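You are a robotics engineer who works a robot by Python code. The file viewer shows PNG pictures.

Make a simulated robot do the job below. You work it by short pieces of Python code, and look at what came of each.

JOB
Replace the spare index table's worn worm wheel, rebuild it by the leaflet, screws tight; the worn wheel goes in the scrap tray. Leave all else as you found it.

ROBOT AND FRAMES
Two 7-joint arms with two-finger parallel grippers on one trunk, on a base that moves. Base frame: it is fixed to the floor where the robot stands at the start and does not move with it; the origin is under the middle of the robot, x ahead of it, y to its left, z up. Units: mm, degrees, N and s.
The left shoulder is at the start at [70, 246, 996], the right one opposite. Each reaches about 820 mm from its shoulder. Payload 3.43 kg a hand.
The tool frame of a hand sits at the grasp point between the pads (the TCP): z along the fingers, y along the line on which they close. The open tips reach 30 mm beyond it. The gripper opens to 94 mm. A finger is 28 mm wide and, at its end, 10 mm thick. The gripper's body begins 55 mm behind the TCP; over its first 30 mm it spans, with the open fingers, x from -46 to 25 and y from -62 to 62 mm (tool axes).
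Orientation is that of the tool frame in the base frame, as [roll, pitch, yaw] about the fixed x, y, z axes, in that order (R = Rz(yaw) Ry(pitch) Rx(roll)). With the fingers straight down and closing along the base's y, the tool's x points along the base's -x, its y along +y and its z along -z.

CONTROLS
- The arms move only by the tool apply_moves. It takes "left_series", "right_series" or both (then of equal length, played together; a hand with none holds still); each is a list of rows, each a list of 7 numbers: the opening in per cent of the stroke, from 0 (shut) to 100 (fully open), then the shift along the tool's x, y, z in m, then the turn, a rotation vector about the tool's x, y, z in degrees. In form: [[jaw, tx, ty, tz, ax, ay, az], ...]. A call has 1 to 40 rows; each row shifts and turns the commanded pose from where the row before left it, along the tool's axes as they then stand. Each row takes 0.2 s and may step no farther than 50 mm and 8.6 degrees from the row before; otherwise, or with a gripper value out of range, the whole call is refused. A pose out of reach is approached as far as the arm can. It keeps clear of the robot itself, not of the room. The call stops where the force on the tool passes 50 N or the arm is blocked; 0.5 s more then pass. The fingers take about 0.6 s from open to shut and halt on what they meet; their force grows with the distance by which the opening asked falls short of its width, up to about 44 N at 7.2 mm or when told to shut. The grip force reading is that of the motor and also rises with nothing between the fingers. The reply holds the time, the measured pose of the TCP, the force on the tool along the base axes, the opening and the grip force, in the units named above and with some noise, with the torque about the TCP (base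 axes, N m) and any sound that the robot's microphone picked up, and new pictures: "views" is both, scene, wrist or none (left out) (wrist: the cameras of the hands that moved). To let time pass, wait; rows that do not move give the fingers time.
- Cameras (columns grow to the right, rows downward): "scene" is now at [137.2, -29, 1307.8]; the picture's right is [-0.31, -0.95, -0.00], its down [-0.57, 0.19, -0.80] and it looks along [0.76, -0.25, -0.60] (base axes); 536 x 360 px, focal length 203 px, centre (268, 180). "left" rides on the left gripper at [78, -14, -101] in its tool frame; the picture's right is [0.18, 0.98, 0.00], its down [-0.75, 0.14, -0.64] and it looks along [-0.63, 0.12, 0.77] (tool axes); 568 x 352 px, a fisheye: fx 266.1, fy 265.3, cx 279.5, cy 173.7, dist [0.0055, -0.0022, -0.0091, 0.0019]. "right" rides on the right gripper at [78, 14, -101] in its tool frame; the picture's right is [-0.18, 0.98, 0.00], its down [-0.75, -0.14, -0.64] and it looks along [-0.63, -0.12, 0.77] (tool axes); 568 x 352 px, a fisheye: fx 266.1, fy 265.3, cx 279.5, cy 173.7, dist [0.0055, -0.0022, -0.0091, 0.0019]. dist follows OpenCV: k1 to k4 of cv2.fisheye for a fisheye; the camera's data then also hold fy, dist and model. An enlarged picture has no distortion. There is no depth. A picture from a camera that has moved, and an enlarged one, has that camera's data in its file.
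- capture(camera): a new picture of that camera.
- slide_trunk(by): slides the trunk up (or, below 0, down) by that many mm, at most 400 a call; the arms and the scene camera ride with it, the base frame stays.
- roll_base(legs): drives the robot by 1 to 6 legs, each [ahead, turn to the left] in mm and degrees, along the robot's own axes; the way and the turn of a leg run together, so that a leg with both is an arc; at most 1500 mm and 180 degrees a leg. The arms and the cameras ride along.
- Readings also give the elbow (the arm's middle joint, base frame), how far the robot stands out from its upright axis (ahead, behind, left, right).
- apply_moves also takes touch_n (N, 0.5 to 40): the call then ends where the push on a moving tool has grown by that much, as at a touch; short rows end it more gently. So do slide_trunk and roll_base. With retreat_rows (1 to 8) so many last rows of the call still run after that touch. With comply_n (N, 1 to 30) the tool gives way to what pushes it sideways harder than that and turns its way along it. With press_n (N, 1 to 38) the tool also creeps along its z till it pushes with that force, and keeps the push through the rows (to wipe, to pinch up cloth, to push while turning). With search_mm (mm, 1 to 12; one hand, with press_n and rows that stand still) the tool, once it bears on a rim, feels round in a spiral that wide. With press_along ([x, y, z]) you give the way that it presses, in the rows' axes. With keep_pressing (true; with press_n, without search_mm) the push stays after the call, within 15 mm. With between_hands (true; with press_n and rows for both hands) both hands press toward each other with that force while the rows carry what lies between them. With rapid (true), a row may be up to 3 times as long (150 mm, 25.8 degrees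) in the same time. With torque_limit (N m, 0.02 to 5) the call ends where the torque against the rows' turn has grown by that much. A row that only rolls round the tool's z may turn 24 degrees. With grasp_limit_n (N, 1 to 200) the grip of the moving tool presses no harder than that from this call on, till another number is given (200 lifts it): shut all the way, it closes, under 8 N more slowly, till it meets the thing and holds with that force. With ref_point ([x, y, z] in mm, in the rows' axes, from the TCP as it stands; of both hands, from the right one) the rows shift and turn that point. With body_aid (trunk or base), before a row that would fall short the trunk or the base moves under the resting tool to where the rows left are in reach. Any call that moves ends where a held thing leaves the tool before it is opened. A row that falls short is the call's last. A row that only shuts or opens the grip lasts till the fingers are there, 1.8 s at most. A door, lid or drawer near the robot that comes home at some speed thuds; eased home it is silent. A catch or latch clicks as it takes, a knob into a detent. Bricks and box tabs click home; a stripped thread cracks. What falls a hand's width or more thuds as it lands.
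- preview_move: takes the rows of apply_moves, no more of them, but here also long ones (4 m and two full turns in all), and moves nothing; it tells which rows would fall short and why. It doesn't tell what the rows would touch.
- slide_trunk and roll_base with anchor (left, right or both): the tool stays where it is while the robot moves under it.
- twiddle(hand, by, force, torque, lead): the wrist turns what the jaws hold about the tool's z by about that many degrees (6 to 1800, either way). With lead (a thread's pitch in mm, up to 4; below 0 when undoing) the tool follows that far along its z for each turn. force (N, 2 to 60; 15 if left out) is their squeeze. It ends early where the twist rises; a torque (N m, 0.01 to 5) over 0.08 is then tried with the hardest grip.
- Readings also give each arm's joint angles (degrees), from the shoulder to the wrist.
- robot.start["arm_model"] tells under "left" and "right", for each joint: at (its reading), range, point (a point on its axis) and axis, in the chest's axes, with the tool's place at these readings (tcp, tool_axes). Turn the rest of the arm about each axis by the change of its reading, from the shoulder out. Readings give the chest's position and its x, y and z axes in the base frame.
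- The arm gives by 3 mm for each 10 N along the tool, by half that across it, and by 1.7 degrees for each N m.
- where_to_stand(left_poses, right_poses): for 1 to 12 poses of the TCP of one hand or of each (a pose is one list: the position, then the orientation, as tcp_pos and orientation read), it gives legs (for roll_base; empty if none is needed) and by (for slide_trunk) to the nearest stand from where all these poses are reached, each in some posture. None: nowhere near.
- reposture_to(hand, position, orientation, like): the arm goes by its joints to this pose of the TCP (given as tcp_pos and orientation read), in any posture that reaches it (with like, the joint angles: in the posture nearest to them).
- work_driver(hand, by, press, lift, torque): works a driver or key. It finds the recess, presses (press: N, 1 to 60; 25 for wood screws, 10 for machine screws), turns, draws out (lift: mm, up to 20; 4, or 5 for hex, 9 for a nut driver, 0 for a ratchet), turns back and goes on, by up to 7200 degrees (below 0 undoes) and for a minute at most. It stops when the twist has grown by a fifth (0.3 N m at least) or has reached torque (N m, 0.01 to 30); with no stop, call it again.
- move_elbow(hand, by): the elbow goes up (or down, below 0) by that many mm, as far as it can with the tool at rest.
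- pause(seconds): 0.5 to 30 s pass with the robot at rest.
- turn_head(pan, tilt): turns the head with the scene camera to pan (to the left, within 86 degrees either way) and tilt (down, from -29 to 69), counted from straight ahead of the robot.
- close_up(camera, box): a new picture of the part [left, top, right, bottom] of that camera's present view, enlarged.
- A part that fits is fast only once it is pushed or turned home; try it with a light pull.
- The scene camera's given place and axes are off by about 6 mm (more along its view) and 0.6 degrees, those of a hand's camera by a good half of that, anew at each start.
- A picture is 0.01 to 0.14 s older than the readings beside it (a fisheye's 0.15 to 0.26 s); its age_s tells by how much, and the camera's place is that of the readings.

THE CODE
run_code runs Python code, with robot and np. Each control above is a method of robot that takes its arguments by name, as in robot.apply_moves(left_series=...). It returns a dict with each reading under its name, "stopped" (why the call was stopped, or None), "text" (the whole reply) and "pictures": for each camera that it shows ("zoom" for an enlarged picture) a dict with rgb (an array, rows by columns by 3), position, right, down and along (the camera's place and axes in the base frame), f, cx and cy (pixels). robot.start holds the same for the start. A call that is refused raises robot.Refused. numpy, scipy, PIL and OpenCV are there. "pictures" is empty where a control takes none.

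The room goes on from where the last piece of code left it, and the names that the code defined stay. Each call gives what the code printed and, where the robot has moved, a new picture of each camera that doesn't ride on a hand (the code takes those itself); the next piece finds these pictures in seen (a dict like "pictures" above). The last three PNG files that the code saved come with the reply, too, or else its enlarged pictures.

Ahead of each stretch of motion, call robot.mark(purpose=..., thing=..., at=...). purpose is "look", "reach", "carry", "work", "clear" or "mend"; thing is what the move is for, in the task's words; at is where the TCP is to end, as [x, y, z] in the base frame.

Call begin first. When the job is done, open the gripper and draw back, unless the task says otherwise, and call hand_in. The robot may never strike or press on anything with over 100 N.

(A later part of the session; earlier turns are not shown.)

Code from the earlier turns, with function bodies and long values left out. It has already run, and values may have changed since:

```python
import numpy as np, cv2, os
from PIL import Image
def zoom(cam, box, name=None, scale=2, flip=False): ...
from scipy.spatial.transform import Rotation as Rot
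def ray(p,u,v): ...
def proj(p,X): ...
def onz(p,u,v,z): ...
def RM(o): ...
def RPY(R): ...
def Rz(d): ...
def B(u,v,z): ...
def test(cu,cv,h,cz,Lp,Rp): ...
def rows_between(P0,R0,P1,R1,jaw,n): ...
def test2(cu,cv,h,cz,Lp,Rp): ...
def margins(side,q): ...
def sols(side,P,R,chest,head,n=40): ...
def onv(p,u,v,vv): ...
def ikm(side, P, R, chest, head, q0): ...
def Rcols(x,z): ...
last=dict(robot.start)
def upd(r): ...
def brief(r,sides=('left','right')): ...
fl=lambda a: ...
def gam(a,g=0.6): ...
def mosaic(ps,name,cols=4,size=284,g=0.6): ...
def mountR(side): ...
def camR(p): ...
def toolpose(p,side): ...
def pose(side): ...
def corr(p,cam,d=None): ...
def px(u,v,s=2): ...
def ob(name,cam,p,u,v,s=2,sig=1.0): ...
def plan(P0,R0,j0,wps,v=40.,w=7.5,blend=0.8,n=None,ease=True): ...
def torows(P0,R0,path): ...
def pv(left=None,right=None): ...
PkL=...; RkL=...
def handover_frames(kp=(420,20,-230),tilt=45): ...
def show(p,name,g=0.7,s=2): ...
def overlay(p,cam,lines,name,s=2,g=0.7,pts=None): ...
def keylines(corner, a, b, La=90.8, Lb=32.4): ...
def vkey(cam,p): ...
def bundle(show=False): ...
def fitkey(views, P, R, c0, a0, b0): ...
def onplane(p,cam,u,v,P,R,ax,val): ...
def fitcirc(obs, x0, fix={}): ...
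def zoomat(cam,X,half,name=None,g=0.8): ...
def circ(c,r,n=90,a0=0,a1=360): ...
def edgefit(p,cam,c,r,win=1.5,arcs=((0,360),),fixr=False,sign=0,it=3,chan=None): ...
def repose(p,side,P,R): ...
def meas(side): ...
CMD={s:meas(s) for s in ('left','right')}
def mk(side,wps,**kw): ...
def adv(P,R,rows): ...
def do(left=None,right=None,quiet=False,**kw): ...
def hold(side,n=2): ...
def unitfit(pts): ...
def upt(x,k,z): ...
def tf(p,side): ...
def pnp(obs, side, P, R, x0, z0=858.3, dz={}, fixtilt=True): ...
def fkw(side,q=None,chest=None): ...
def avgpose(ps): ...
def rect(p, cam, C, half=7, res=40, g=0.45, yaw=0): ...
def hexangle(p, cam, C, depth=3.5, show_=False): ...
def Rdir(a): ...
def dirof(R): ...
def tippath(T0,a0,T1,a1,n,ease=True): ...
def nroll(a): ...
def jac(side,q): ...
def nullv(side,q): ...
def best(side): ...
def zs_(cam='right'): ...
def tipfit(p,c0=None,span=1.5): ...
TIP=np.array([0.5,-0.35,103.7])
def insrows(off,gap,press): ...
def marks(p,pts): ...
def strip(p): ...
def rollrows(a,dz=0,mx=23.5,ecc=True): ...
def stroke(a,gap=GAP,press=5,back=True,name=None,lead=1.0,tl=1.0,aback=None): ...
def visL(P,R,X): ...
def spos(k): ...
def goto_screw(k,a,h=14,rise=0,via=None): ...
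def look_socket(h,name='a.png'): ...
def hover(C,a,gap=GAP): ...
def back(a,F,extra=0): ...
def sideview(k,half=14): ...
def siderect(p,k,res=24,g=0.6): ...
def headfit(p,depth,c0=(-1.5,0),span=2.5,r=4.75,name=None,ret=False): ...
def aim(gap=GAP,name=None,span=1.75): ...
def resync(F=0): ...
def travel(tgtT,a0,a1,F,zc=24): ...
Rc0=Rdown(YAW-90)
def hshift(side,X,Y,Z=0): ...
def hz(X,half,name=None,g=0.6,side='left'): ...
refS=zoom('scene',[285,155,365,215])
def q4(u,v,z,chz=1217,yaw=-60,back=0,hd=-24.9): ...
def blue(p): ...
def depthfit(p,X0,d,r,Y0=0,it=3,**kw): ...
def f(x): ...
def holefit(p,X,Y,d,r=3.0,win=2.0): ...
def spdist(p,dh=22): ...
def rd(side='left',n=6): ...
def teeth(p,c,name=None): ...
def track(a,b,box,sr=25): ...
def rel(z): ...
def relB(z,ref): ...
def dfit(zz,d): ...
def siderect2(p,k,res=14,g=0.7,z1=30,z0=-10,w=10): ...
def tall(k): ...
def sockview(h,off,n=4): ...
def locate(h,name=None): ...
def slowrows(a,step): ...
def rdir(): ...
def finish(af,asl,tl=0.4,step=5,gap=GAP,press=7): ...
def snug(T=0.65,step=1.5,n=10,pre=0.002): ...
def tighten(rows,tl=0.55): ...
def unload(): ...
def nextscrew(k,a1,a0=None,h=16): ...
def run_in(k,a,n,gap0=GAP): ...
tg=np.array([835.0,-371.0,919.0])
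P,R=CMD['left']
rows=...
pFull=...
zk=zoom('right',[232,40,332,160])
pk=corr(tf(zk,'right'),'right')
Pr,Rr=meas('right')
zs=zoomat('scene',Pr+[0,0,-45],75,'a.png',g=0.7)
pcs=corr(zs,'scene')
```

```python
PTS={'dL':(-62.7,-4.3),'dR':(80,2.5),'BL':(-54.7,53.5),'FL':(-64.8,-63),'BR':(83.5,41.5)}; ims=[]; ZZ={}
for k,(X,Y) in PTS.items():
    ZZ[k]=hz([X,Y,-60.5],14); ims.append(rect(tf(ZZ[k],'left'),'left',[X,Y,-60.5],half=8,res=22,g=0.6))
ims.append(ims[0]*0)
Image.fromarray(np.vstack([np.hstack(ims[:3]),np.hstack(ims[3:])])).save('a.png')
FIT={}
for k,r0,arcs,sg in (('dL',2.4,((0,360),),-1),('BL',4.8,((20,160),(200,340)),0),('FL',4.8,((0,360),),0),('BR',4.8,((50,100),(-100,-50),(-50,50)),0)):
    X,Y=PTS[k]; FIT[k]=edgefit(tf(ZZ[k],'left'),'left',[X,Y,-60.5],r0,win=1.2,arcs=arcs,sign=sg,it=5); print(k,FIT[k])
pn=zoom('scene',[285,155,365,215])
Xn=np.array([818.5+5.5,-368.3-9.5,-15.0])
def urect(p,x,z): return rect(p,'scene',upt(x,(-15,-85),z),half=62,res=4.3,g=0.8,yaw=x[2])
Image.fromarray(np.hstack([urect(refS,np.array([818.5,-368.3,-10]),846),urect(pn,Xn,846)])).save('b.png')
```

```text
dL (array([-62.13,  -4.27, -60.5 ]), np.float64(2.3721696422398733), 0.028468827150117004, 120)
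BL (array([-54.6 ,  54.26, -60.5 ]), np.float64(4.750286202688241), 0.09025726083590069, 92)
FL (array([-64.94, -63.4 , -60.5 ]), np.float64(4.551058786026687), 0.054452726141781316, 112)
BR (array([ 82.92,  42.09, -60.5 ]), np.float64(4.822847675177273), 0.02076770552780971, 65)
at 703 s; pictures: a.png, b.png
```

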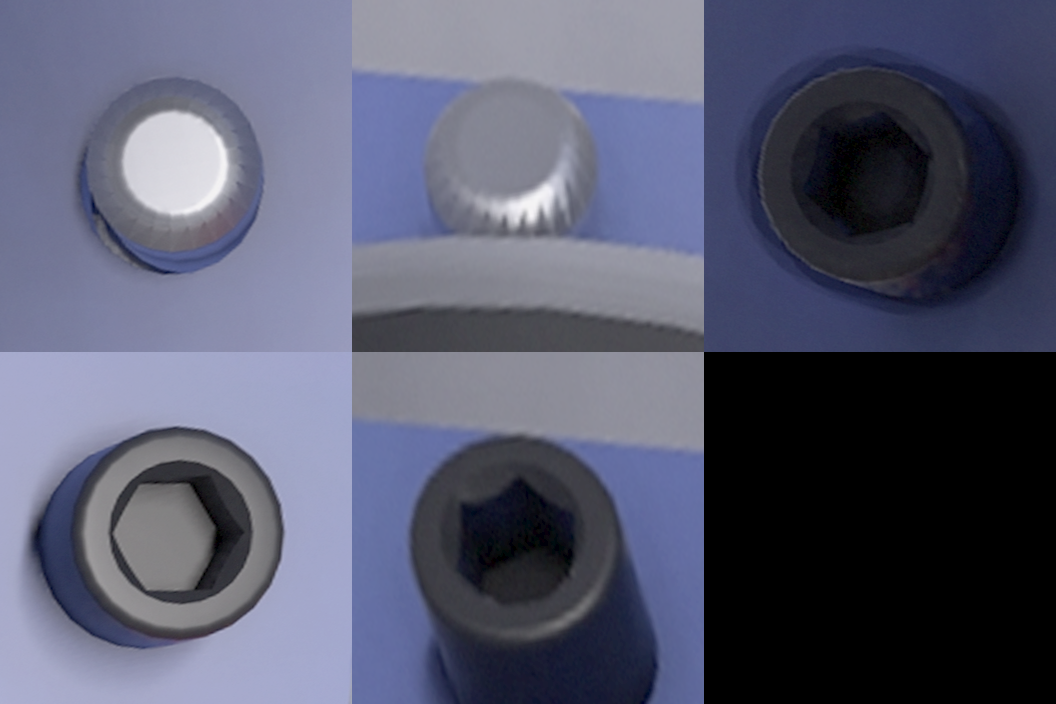

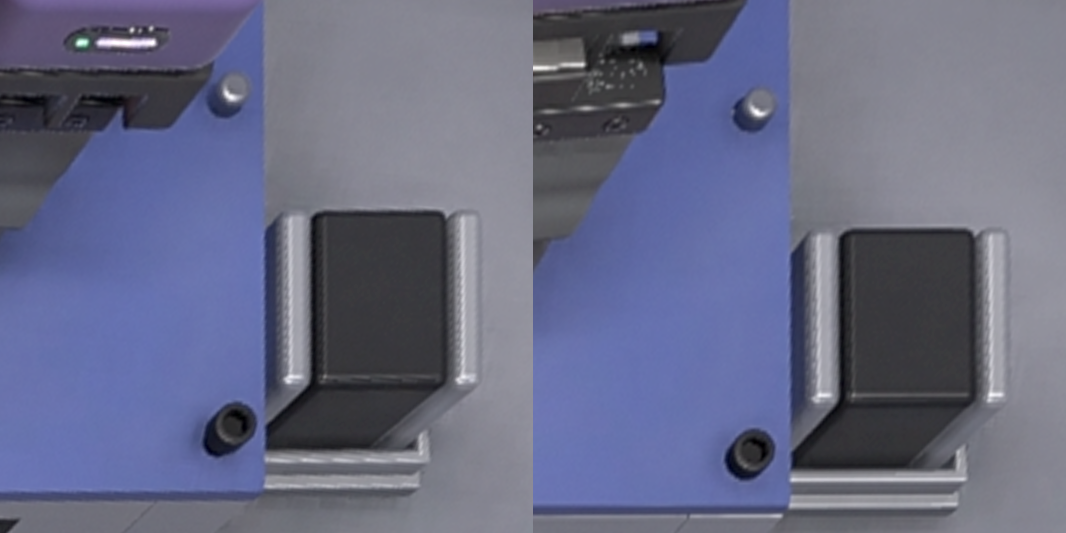

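```python
tg=hshift('left',9.7,5.6,-4.5)
robot.mark(purpose='work',thing='platter',at=fl(hshift('left',9.7,5.6,-25)))
r=do(left=mk('left',[(tg,Rc0,0,5)],ease=False)+hold('left',1))
def unit_in_hand(guess,d):
    F={}
    for k,r0,arcs,sg in (('dL',2.4,((0,360),),-1),('BL',4.8,((20,160),(200,340)),0),('FL',4.8,((0,360),),0),('BR',4.8,((50,100),(-100,-50),(-50,50)),0)):
        X,Y=guess[k]; zz=hz([X,Y,-d],14); F[k]=edgefit(tf(zz,'left'),'left',[X,Y,-d],r0,win=1.8,arcs=arcs,sign=sg,it=6); print(k,F[k][0].round(2),round(F[k][1],2),round(F[k][2],3))
        ims.append(rect(tf(zz,'left'),'left',F[k][0],half=8,res=17,g=0.6))
    c={k:v[0][:2] for k,v in F.items()}; e=c['BL']-c['FL']; L=np.linalg.norm(e); e/=L; f=np.array([e[1],-e[0]])
    print('BL-FL',L.round(2),'BL-BR',np.linalg.norm(c['BL']-c['BR']).round(2),'spindle',((c['FL']+c['BR'])/2+16.1*e-0.2*f).round(2),(c['dL']+70.4*f+16.35*e).round(2))
ims=[]
unit_in_hand({k:FIT[k][0][:2]-[9.7,5.6] for k in FIT},56)
Image.fromarray(np.hstack(ims)).save('a.png')
z=hz([0,0,-17],52); print(edgefit(tf(z,'left'),'left',[0,0,-17],33.3,win=2.5,arcs=((-80,80),),sign=1,it=6))
```

```text
t=703.8 stopped=None
 left: P=[838.1, -381.3, 913.5] O=[-179.8, -0.1, 80.1] F=[-0.2, 0.1, -2.5] T=[0.02, -0.03, -0.01] w=75.5 gf=44.0 q=[86.3, -8.6, 65.4, 59.3, -57.5, -79.9, 14.4]
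 {"left joints allow a turn about the tool's z of": [190.0, -170.0], 'robot x, y, heading': [421.9, -83.3, -24.9], 'chest position': [425.9, -81.4, 1258.3]}
   left cmd [ 838.8 -381.5  914.5] [180.   0.  80.] meas-cmd [-1.2  0.4 -1.3] [0.14 0.2  0.06] 
dL [-71.14 -11.17 -56.  ] 3.37 0.076
BL [-62.51  48.34 -56.  ] 3.83 0.078
FL [-74.18 -70.1  -56.  ] 4.52 0.104
BR [ 73.28  35.35 -56.  ] 4.27 0.106
BL-FL 119.01 BL-BR 136.41 spindle [ 0.93 -1.33] [ 0.52 -1.8 ]
(array([  0.09,  -0.05, -17.  ]), np.float64(33.13502132565081), 0.026713880367196907, 53)
at 704 s; pictures: scene, a.png
```

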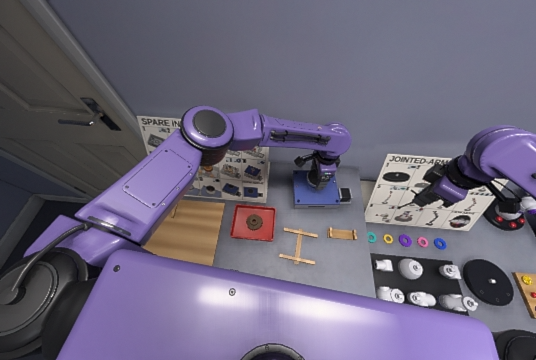

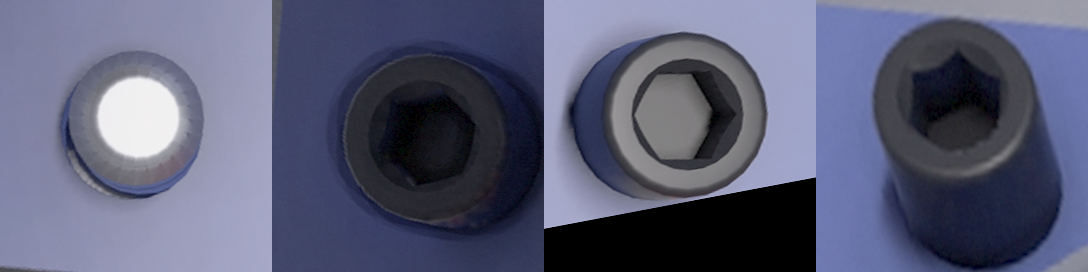

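```python
rows=[[0,-0.0018,-0.00135,0.001,0,0,0],[0,0,0,0.002,0,0,0]]+[[0,0,0,0.003,0,0,0]]*7
r=do(left=rows,touch_n=6)
ims=[]
d=r['left_tcp_pos'][2]-858
for k,(X,Y) in {'dL':(-71.8,-10),'BL':(-64.4,48.6),'FL':(-74.6,-69.1),'BR':(73.2,36.6)}.items():
    ims.append(rect(tf(hz([X,Y,-d],14),'left'),'left',[X,Y,-d],half=8,res=17,g=0.6))
Image.fromarray(np.hstack(ims)).save('a.png'); z=hz([0,0,-17],58,'b.png'); zoom('scene',[280,150,370,220],'c.png')
```

```text
t=705.4 stopped=stopped in row 6 (left hand): the force on the tool changed by as much as was asked; the commanded pose now lies on the row's line, as far along as the tool got
 left: P=[836.6, -383.5, 910.1] O=[-179.8, 0.0, 80.2] F=[-1.1, 0.9, 0.4] T=[0.03, 0.01, 0.0] w=75.5 gf=43.6 q=[85.7, -9.7, 64.9, 57.8, -57.4, -79.4, 13.8]
 {"left joints allow a turn about the tool's z of": [190.0, -170.0], 'robot x, y, heading': [421.9, -83.3, -24.9], 'chest position': [425.8, -81.1, 1258.2], 'stopped in row 6 (left hand)': "the force on the tool changed by as much as was asked; the commanded pose now lies on the row's line, as far along as the tool got"}
   left cmd [ 836.3 -383.3  909.5] [-179.8   -0.    80.1] meas-cmd [0. 0. 0.] [0. 0. 0.] (reset)
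at 705 s; pictures: scene, a.png, b.png, c.png
```

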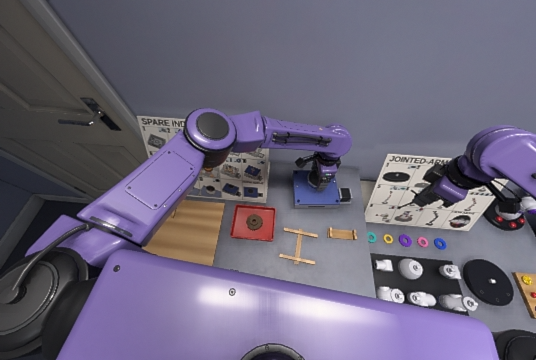

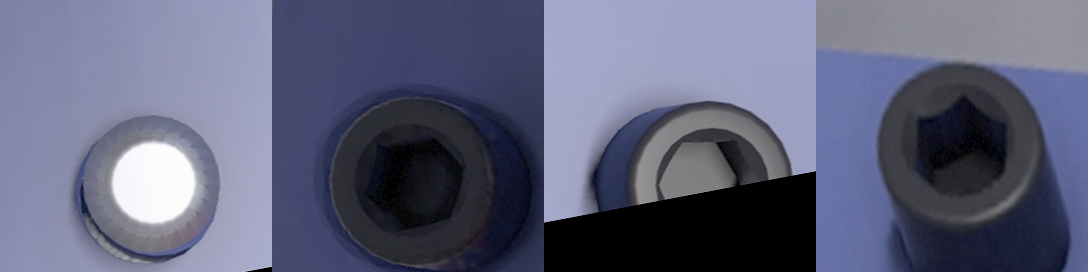

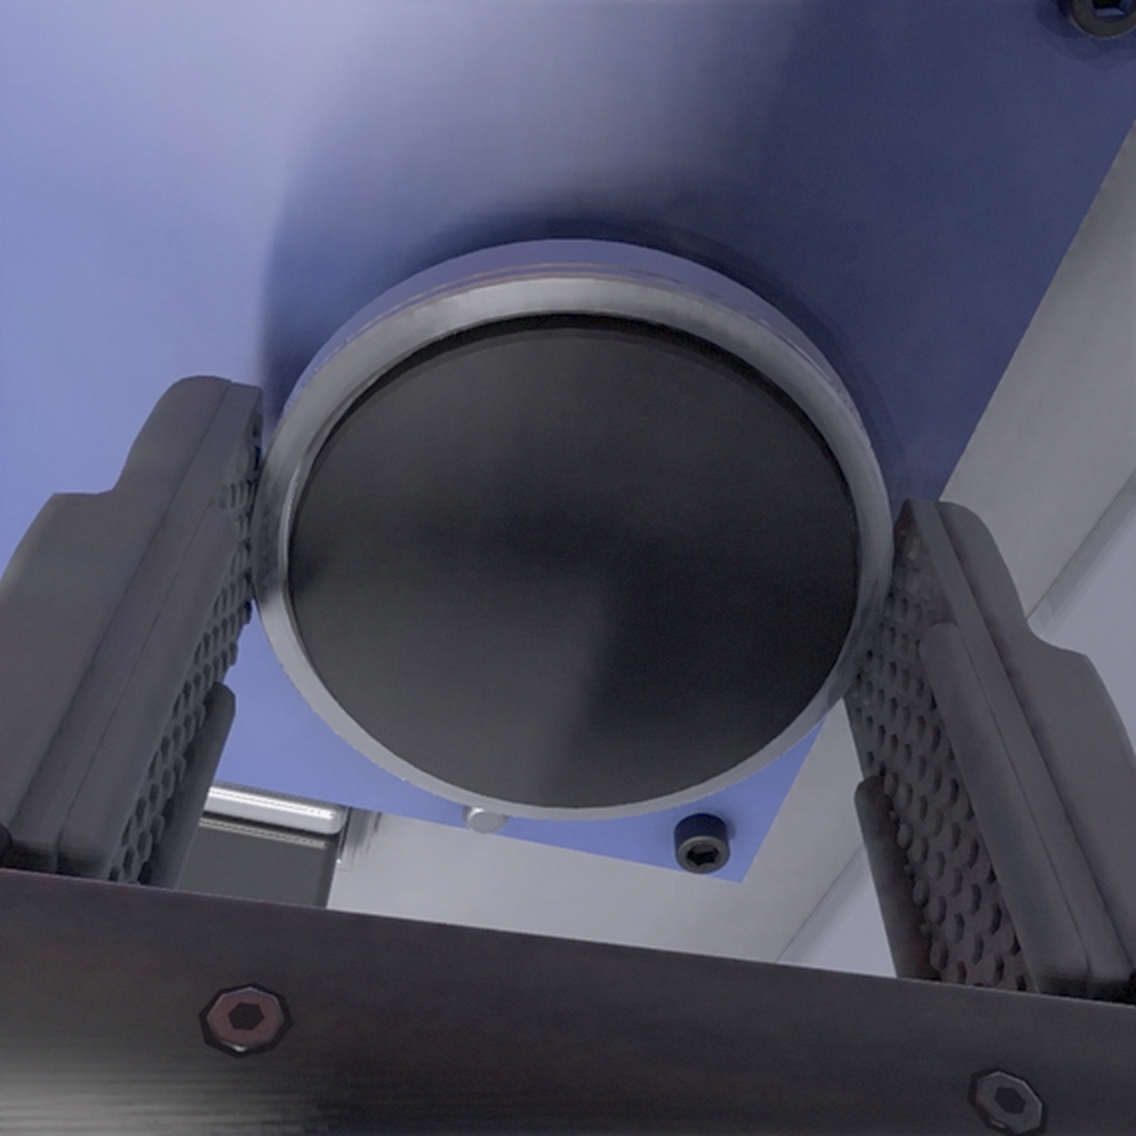

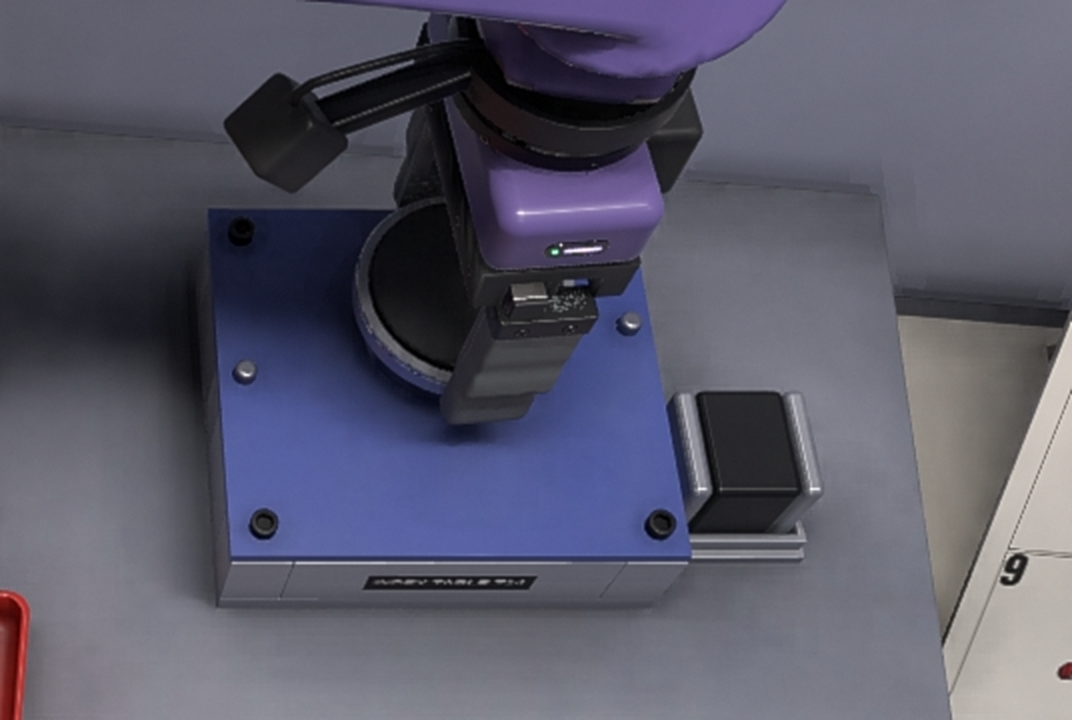

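```python
rows=[[0,0.0013,-0.00035,-0.001,0,0,0],[0,0.0012,-0.00035,0,0,0,0],[0,0,0,0.001,0,0,0],[0,0,0,0.002,0,0,0]]+[[0,0,0,0.003,0,0,0]]*5
r=do(left=rows,touch_n=6)
def tiles(d):
    ims=[]
    for k,(X,Y) in {'dL':(-71.8,-10),'BL':(-64.4,48.6),'FL':(-74.6,-69.1),'BR':(73.2,36.6)}.items():
        ims.append(rect(tf(hz([X,Y,-d],14),'left'),'left',[X,Y,-d],half=8,res=17,g=0.6))
    return np.hstack(ims)
Image.fromarray(tiles(r['left_tcp_pos'][2]-858)).save('a.png'); z=hz([0,0,-17],58,'b.png')
```

```text
t=708.0 stopped=stopped in row 9 (left hand): the force on the tool changed by as much as was asked; the commanded pose now lies on the row's line, as far along as the tool got
 left: P=[835.8, -379.3, 894.2] O=[-179.8, 0.1, 80.2] F=[1.2, 0.2, 0.1] T=[0.02, 0.0, -0.03] w=75.5 gf=43.7 q=[84.7, -9.7, 63.5, 57.6, -58.2, -77.5, 13.1]
 {"left joints allow a turn about the tool's z of": [190.0, -170.0], 'robot x, y, heading': [421.9, -83.3, -24.9], 'chest position': [425.8, -81.0, 1258.2], 'stopped in row 9 (left hand)': "the force on the tool changed by as much as was asked; the commanded pose now lies on the row's line, as far along as the tool got"}
   left cmd [ 836.  -379.6  894.5] [-179.8    0.1   80.2] meas-cmd [0. 0. 0.] [0. 0. 0.] (reset)
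at 708 s; pictures: scene, a.png, b.png
```

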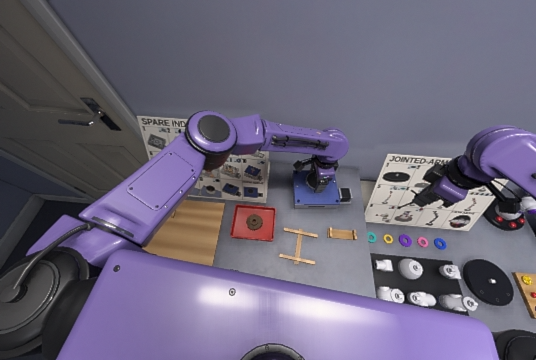

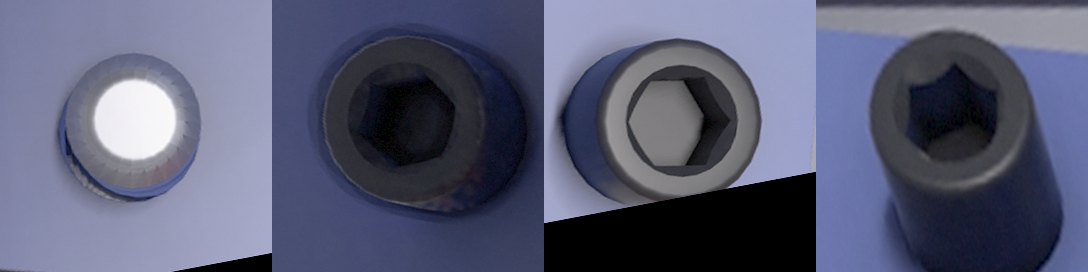

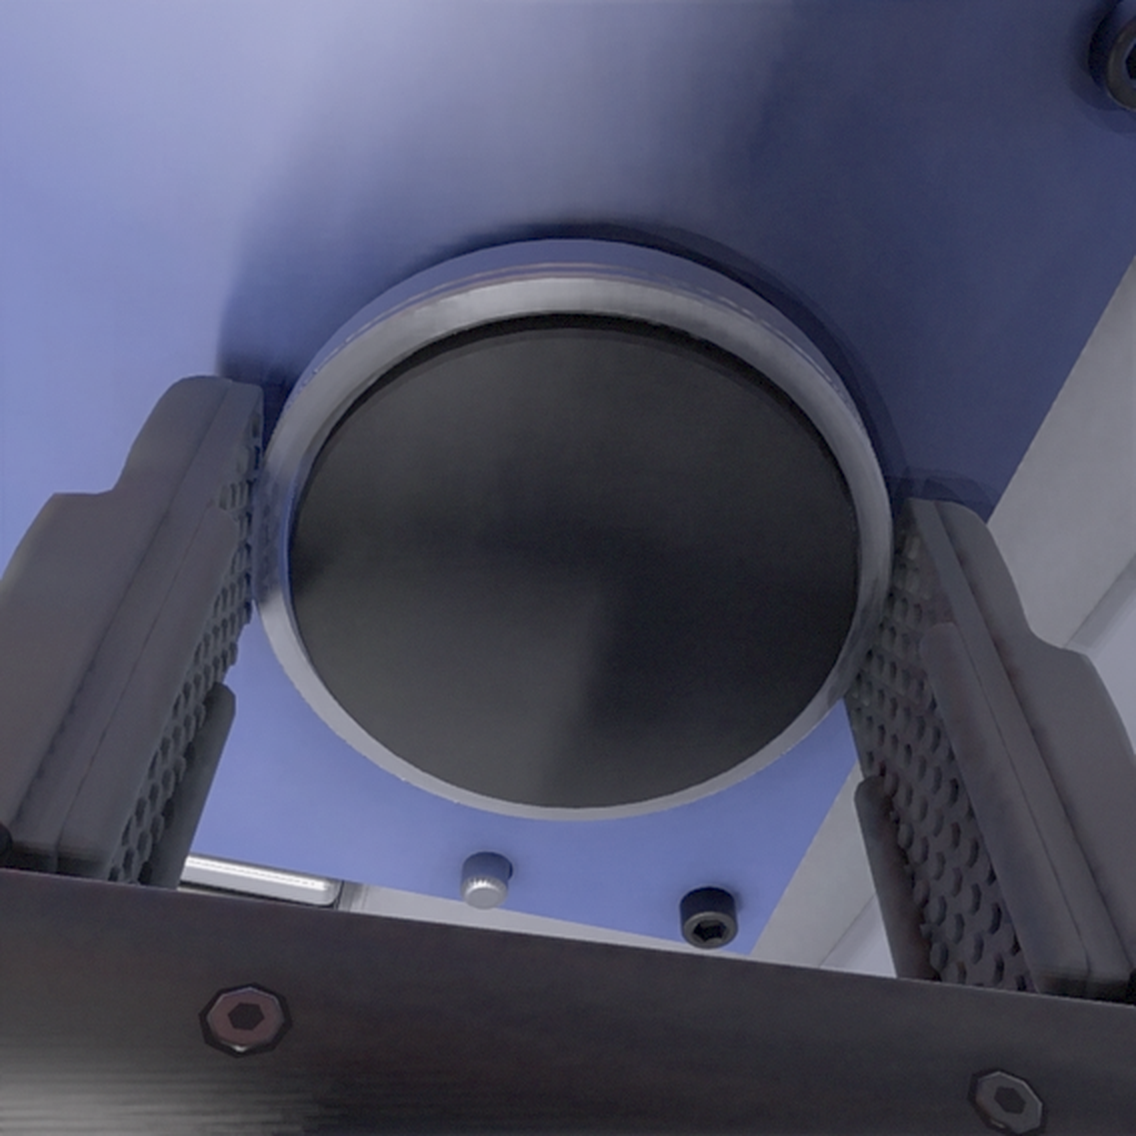

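```python
zp0=z
def relP(z): return 'platter',track(zp0,z,(400,230,760,360)),'dowel',track(zp0,z,(440,840,530,915)),'screw',track(zp0,z,(665,875,755,950))
r=do(left=[[0,-0.0002,0.0001,0.003,0,0,0]]+[[0,0,0,0.003,0,0,0]]*2+hold('left',3),quiet=True); F=r['left_ft_force'][2]; print(r['left_ft_force'],relP(hz([0,0,-17],58)))
up=(F+1.3+3.0)/2.3
r=do(left=[[0,0,0,-up/3000,0,0,0]]*3+hold('left',4),quiet=True); print(up,r['left_ft_force'],r['left_mean force'],relP(hz([0,0,-17],58,'b.png')))
```

```text
[1.6, 2.1, 18.5] ('platter', array([-0. ,  0.2]), 'dowel', array([ 0.1, -0.7]), 'screw', array([-0.1, -1. ]))
9.913043478260871 [0.1, 0.0, -1.6] [-0.35, -0.18, -1.23] ('platter', array([-0. ,  0.2]), 'dowel', array([-0.3, -3.6]), 'screw', array([-0.6, -3.7]))
at 711 s; pictures: scene, b.png
```

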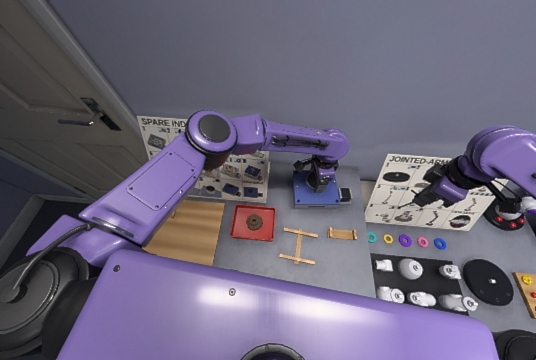

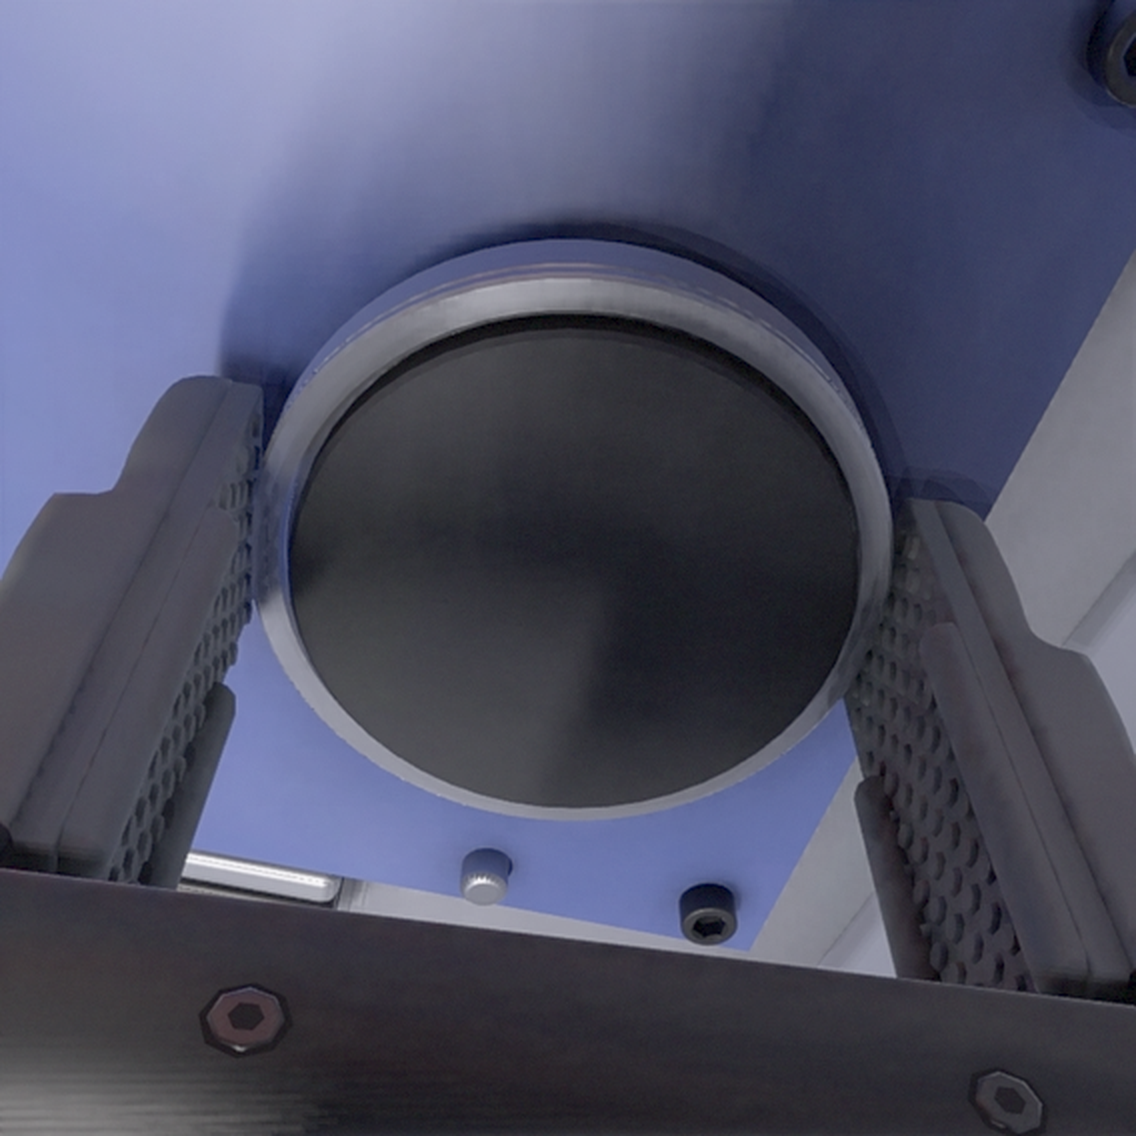

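```python
r=do(left=[[0,0,0,0.002,0,0,0]]*2+hold('left',3),quiet=True); print(r['left_ft_force'],relP(hz([0,0,-17],58)))
robot.mark(purpose='clear',thing='platter',at=fl(meas('left')[0]+[0,0,35]))
r=do(left=[[0,0,0,-0.002,0,0,0],[100,0,0,0,0,0,0]],quiet=True); print(r['left_grip_width'],r['left_ft_force'])
CMD['left']=(meas('left')[0],Rc0)
ch=np.array(last['chest position']); PL,RL,RR,dH=handover_frames()
print(PL.round(),RPY(RL).round(),RPY(RR).round())
FL180=np.diag([-1.,-1,1])
def iks(side,P,R,ch,hd,q0):
    out=[]
    for d7 in (-150,0,150):
        q=np.array(q0,float); q[6]=d7; s,e=ikm(side,P,R,ch,hd,q)
        if e<1: out.append(s.round(0).tolist())
    return out
ql=last['left_joint angles']
for nm,F in (('as before',np.eye(3)),('flipped',FL180)):
    print(nm,'handover',iks('left',PL,RL@F,ch,-24.9,[80,20,70,110,-60,-50,0]))
    for hd in (-45,-54.9):
        c=np.array([421.9,-83.3,0])+Rz(hd)@[3,3,1257]
        print(nm,'lay',hd,iks('left',PkL,RkL@F,c,hd,[70,-10,70,80,-80,-80,0]))
```

```text
[0.0, 1.0, 7.4] ('platter', array([-0. ,  0.2]), 'dowel', array([-0.4, -0.7]), 'screw', array([-0.5, -0.8]))
93.5 [-0.1, -0.4, -0.7]
[ 823. -224. 1045.] [-180.  -45. -115.] [135.   0. 155.]
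as before handover [[129.0, 33.0, 33.0, 120.0, 5.0, -22.0, 96.0], [108.0, 49.0, 58.0, 120.0, -47.0, -34.0, 143.0]]
as before lay -45 [[42.0, -10.0, 89.0, 80.0, -104.0, -108.0, 28.0], [43.0, -10.0, 87.0, 80.0, -103.0, -107.0, 28.0], [44.0, -10.0, 86.0, 80.0, -102.0, -106.0, 28.0]]
as before lay -54.9 [[47.0, -1.0, 87.0, 88.0, -100.0, -105.0, 36.0], [48.0, -1.0, 85.0, 88.0, -99.0, -104.0, 37.0], [50.0, -1.0, 84.0, 88.0, -98.0, -102.0, 37.0]]
flipped handover [[125.0, 37.0, 37.0, 120.0, -11.0, -23.0, -71.0], [85.0, 54.0, 82.0, 120.0, -61.0, -48.0, -24.0], [68.0, 54.0, 101.0, 120.0, -66.0, -59.0, -18.0]]
flipped lay -45 [[48.0, -11.0, 83.0, 80.0, -99.0, -103.0, -151.0], [48.0, -11.0, 83.0, 80.0, -99.0, -102.0, -151.0]]
flipped lay -54.9 [[50.0, -1.0, 84.0, 88.0, -98.0, -103.0, -143.0], [51.0, -1.0, 83.0, 88.0, -98.0, -102.0, -143.0]]
at 713 s; pictures: scene, 1623_zoom.png
```

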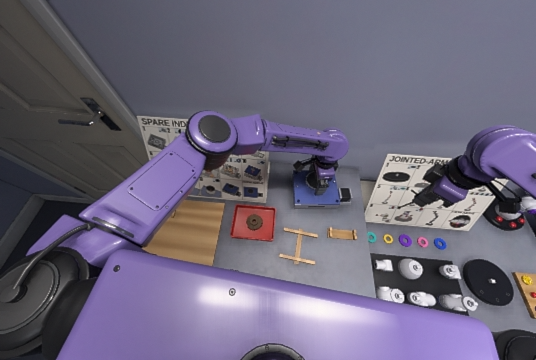

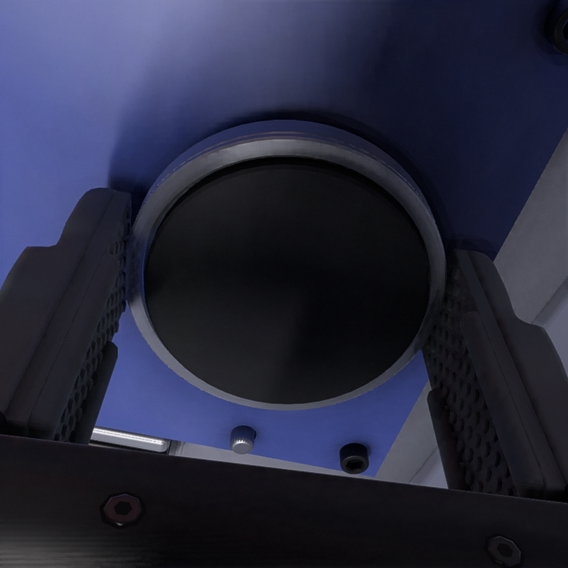

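```python
def tol(u,v):
    o,d=ray(pcs,*px(u,v)); n=Rr[:,1]; X=o+d*np.dot(Pr-o,n)/np.dot(d,n); return Rr.T@(X-Pr)
a,b,c,e=tol(265,438),tol(500,348),tol(482,148),tol(595,222); print(a.round(1),b.round(1),c.round(1),e.round(1))
tk=np.degrees(np.arctan2(b[0]-a[0],a[2]-b[2])); print('tilt',tk,np.degrees(np.arctan2(e[2]-c[2],e[0]-c[0])))
TK=8.5; Ry=lambda t:Rot.from_euler('y',t,degrees=True).as_matrix()
kd=np.array([-np.sin(np.radians(TK)),0,np.cos(np.radians(TK))]); kgrip=np.array([-13.6,0,103.3])-24*kd
PL,RL,RR,dH=handover_frames(); RLf=RL@FL180; KP=PL+27*RL[:,2]
RRk=RR@Ry(TK); PRk=KP-RRk@kgrip; PLpre=PL-32*RL[:,2]
P,R=CMD['left']
ll=mk('left',[(P+[0,0,36],Rc0,100,14),(P+[-4,70,110],Rc0,60,36),(PLpre,RLf,35,28)],blend=0.8)
rr=hold('right',2)+mk('right',[(PRk-dH*25+[-10,-10,0],RRk,0,32),(PRk,RRk,0,14)],blend=0.8)
print(len(ll),len(rr),PRk.round(),PLpre.round()); ok=pv(left=ll,right=rr)
```

```text
[-13.   -0.  103.3] [-5.1 -0.  46.8] [-33.3  -0.    7.5] [-14.2  -0.    8.6]
tilt 8.05520969552939 3.429765866747474
14 16 [ 793. -293. 1083.] [ 832. -203. 1068.]
preview 16 rows: every row is in reach
at 713 s; pictures: scene
```

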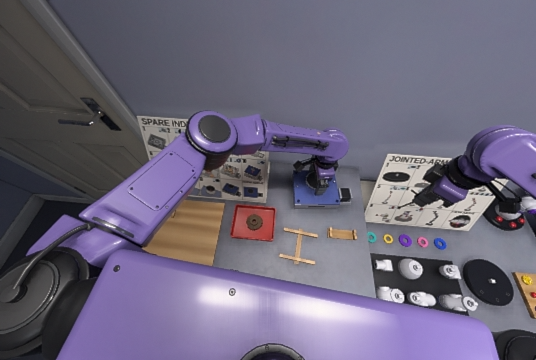

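```python
robot.mark(purpose='reach',thing='hex key',at=fl(PLpre))
r=do(left=ll+hold('left',0)+[[35,0,0,0,0,0,0]]*3,right=rr+[[0,0,0,0,0,0,0]],views='wrist')
zk=hz([-5,0,-59],60,'a.png'); show(r['pictures']['left'],'b.png')
zs=zoomat('scene',KP,110,'c.png',g=0.7)
```

```text
t=716.4 stopped=None
 left: P=[832.6, -203.7, 1066.7] O=[-179.9, 45.1, 65.7] F=[-0.2, -0.1, 0.3] T=[-0.01, -0.01, -0.01] w=33.7 gf=0.0 q=[88.1, 58.3, 82.5, 121.6, -55.6, -51.3, -25.3]
 right: P=[794.4, -294.3, 1085.0] O=[134.4, -6.1, 161.0] F=[0.4, 0.0, -0.4] T=[-0.02, 0.0, -0.01] w=4.2 gf=44.0 q=[71.7, 51.0, 103.5, 114.0, -48.8, -70.7, 69.8]
 {"left joints allow a turn about the tool's z of": [150.0, -290.0], "right joints allow a turn about the tool's z of": [190.0, -260.0], 'robot x, y, heading': [421.9, -83.3, -24.9], 'chest position': [425.7, -82.2, 1256.2]}
   left cmd [ 832.3 -203.5 1067.9] [180.   45.   65.1] meas-cmd [-0.4 -0.7 -0.7] [0.01 0.1  0.44] 
   right cmd [ 792.6 -293.5 1082.9] [134.7  -6.  161.1] meas-cmd [ 1.6 -1.6  2.1] [ 0.26  0.04 -0.11]
at 716 s; pictures: scene, a.png, b.png, c.png
```

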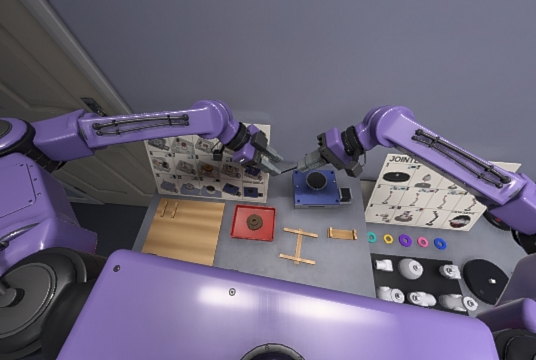

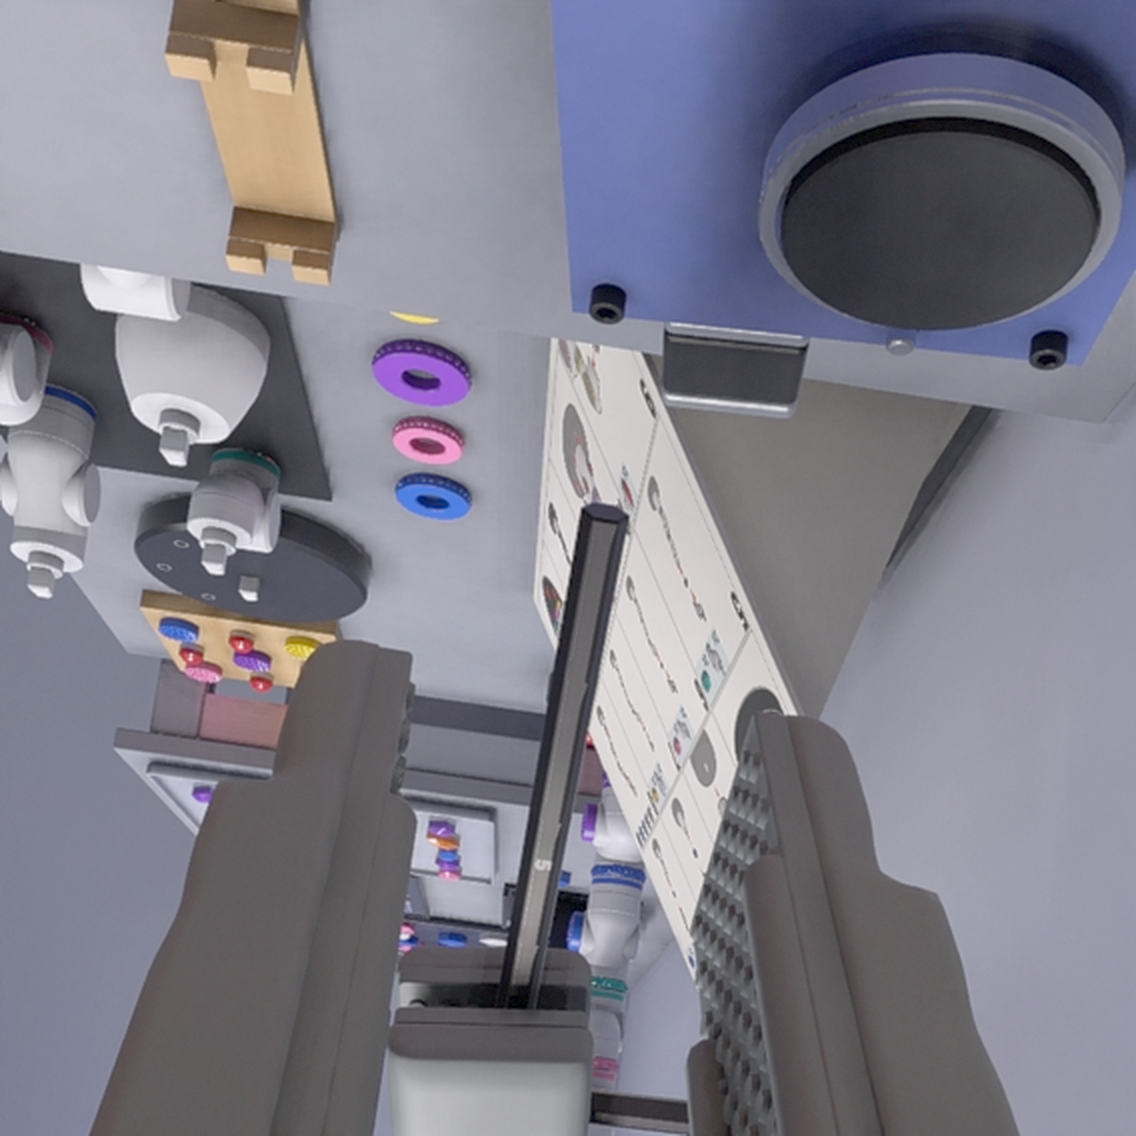

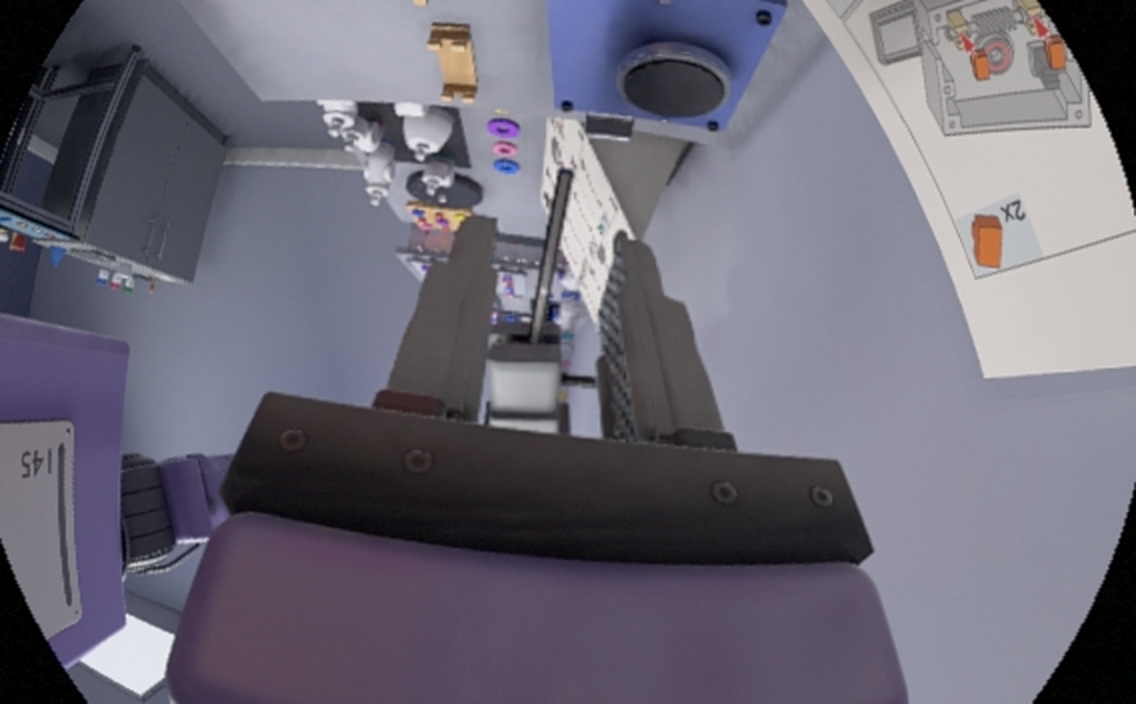

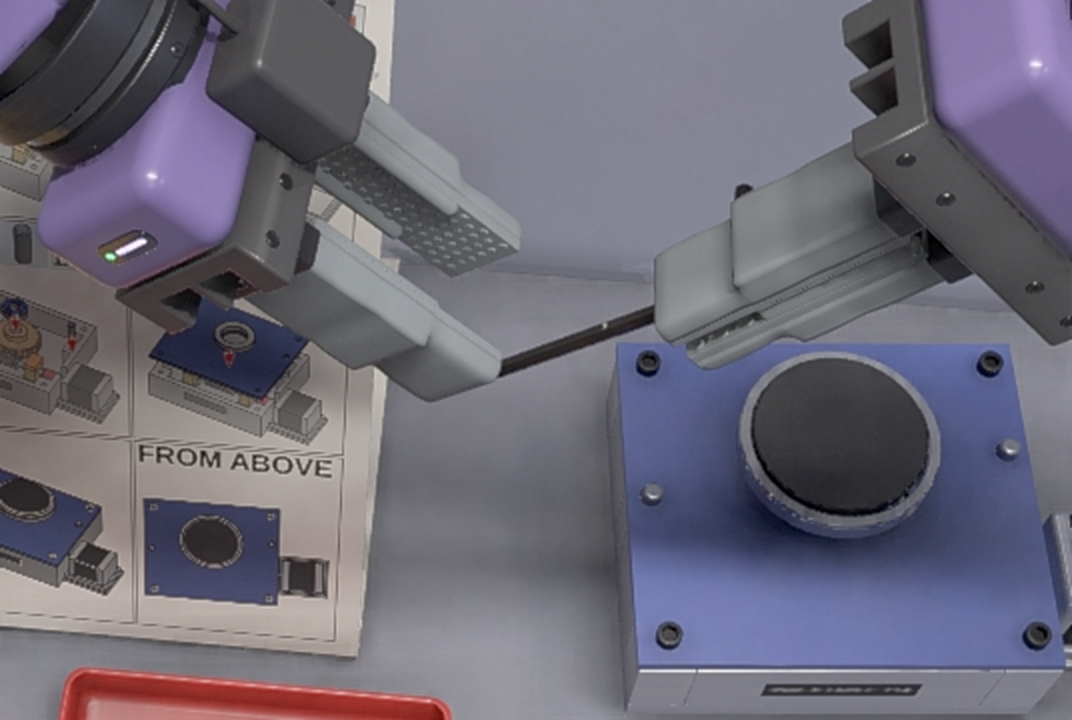

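```python
pk=corr(tf(zk,'left'),'left')
Pl,Rl=meas('left'); Pr,Rr=meas('right'); H=np.array([-1,1,-1.])
for v in ([-13.6,0,103.3],[-2.7,0,30]): print('pred',((Rl.T@(Pr+Rr@np.array(v)-Pl))*H).round(1))
for d in (56,59,62):
    a=onz(pk,*px(605,513),-d); b=onz(pk,*px(520,1004),-d); print(d,a.round(1),b.round(1),np.linalg.norm(a-b).round(1))
# R fingertip width 28 mm as a scale
for d in (52,56): print(d,np.linalg.norm(onz(pk,*px(392,1012),-d)-onz(pk,*px(589,1012),-d)).round(1))
```

```text
pred [-22.1   2.1 -56.6]
pred [ 52.    1.7 -56.9]
56 [-21.6   0.8 -56. ] [ 50.5   2.7 -56. ] 72.1
59 [-20.5   1.1 -59. ] [ 52.9   3.  -59. ] 73.4
62 [-19.4   1.3 -62. ] [ 55.4   3.3 -62. ] 74.8
52 27.6
56 28.3
at 716 s; pictures: none, as the robot has not moved
```

```python
tg=hshift('left',2.5,1.5,-31.5); Rg=CMD['left'][1]@Rz(-1.5)
robot.mark(purpose='reach',thing='hex key',at=fl(tg))
r=do(left=mk('left',[(tg,Rg,25,10)],ease=False)+[[0,0,0,0,0,0,0]]*3)
print(last['right_ft_force'])
zk=hz([0,0,-26],45,'a.png'); zoomat('scene',KP,80,'c.png',g=0.7)
```

```text
t=718.4 stopped=None
 left: P=[823.2, -226.4, 1048.1] O=[-178.0, 45.1, 68.1] F=[1.0, -0.5, 0.7] T=[0.01, 0.02, 0.04] w=4.1 gf=44.0 q=[86.9, 53.3, 80.2, 119.3, -59.8, -47.0, -22.6]
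 {"left joints allow a turn about the tool's z of": [160.0, -300.0], 'robot x, y, heading': [421.9, -83.3, -24.9], 'chest position': [425.7, -82.4, 1256.2]}{'left_mean force': [0.57, -0.22, -0.01], 'right_mean force': [-0.72, 0.44, -0.34]}
   left cmd [ 823.6 -225.9 1047.4] [-178.5   45.    67.2] meas-cmd [-0.5 -0.6  0.3] [0.03 0.37 0.37] 
[-0.5, 0.3, -0.8]
at 718 s; pictures: scene, a.png, c.png
```

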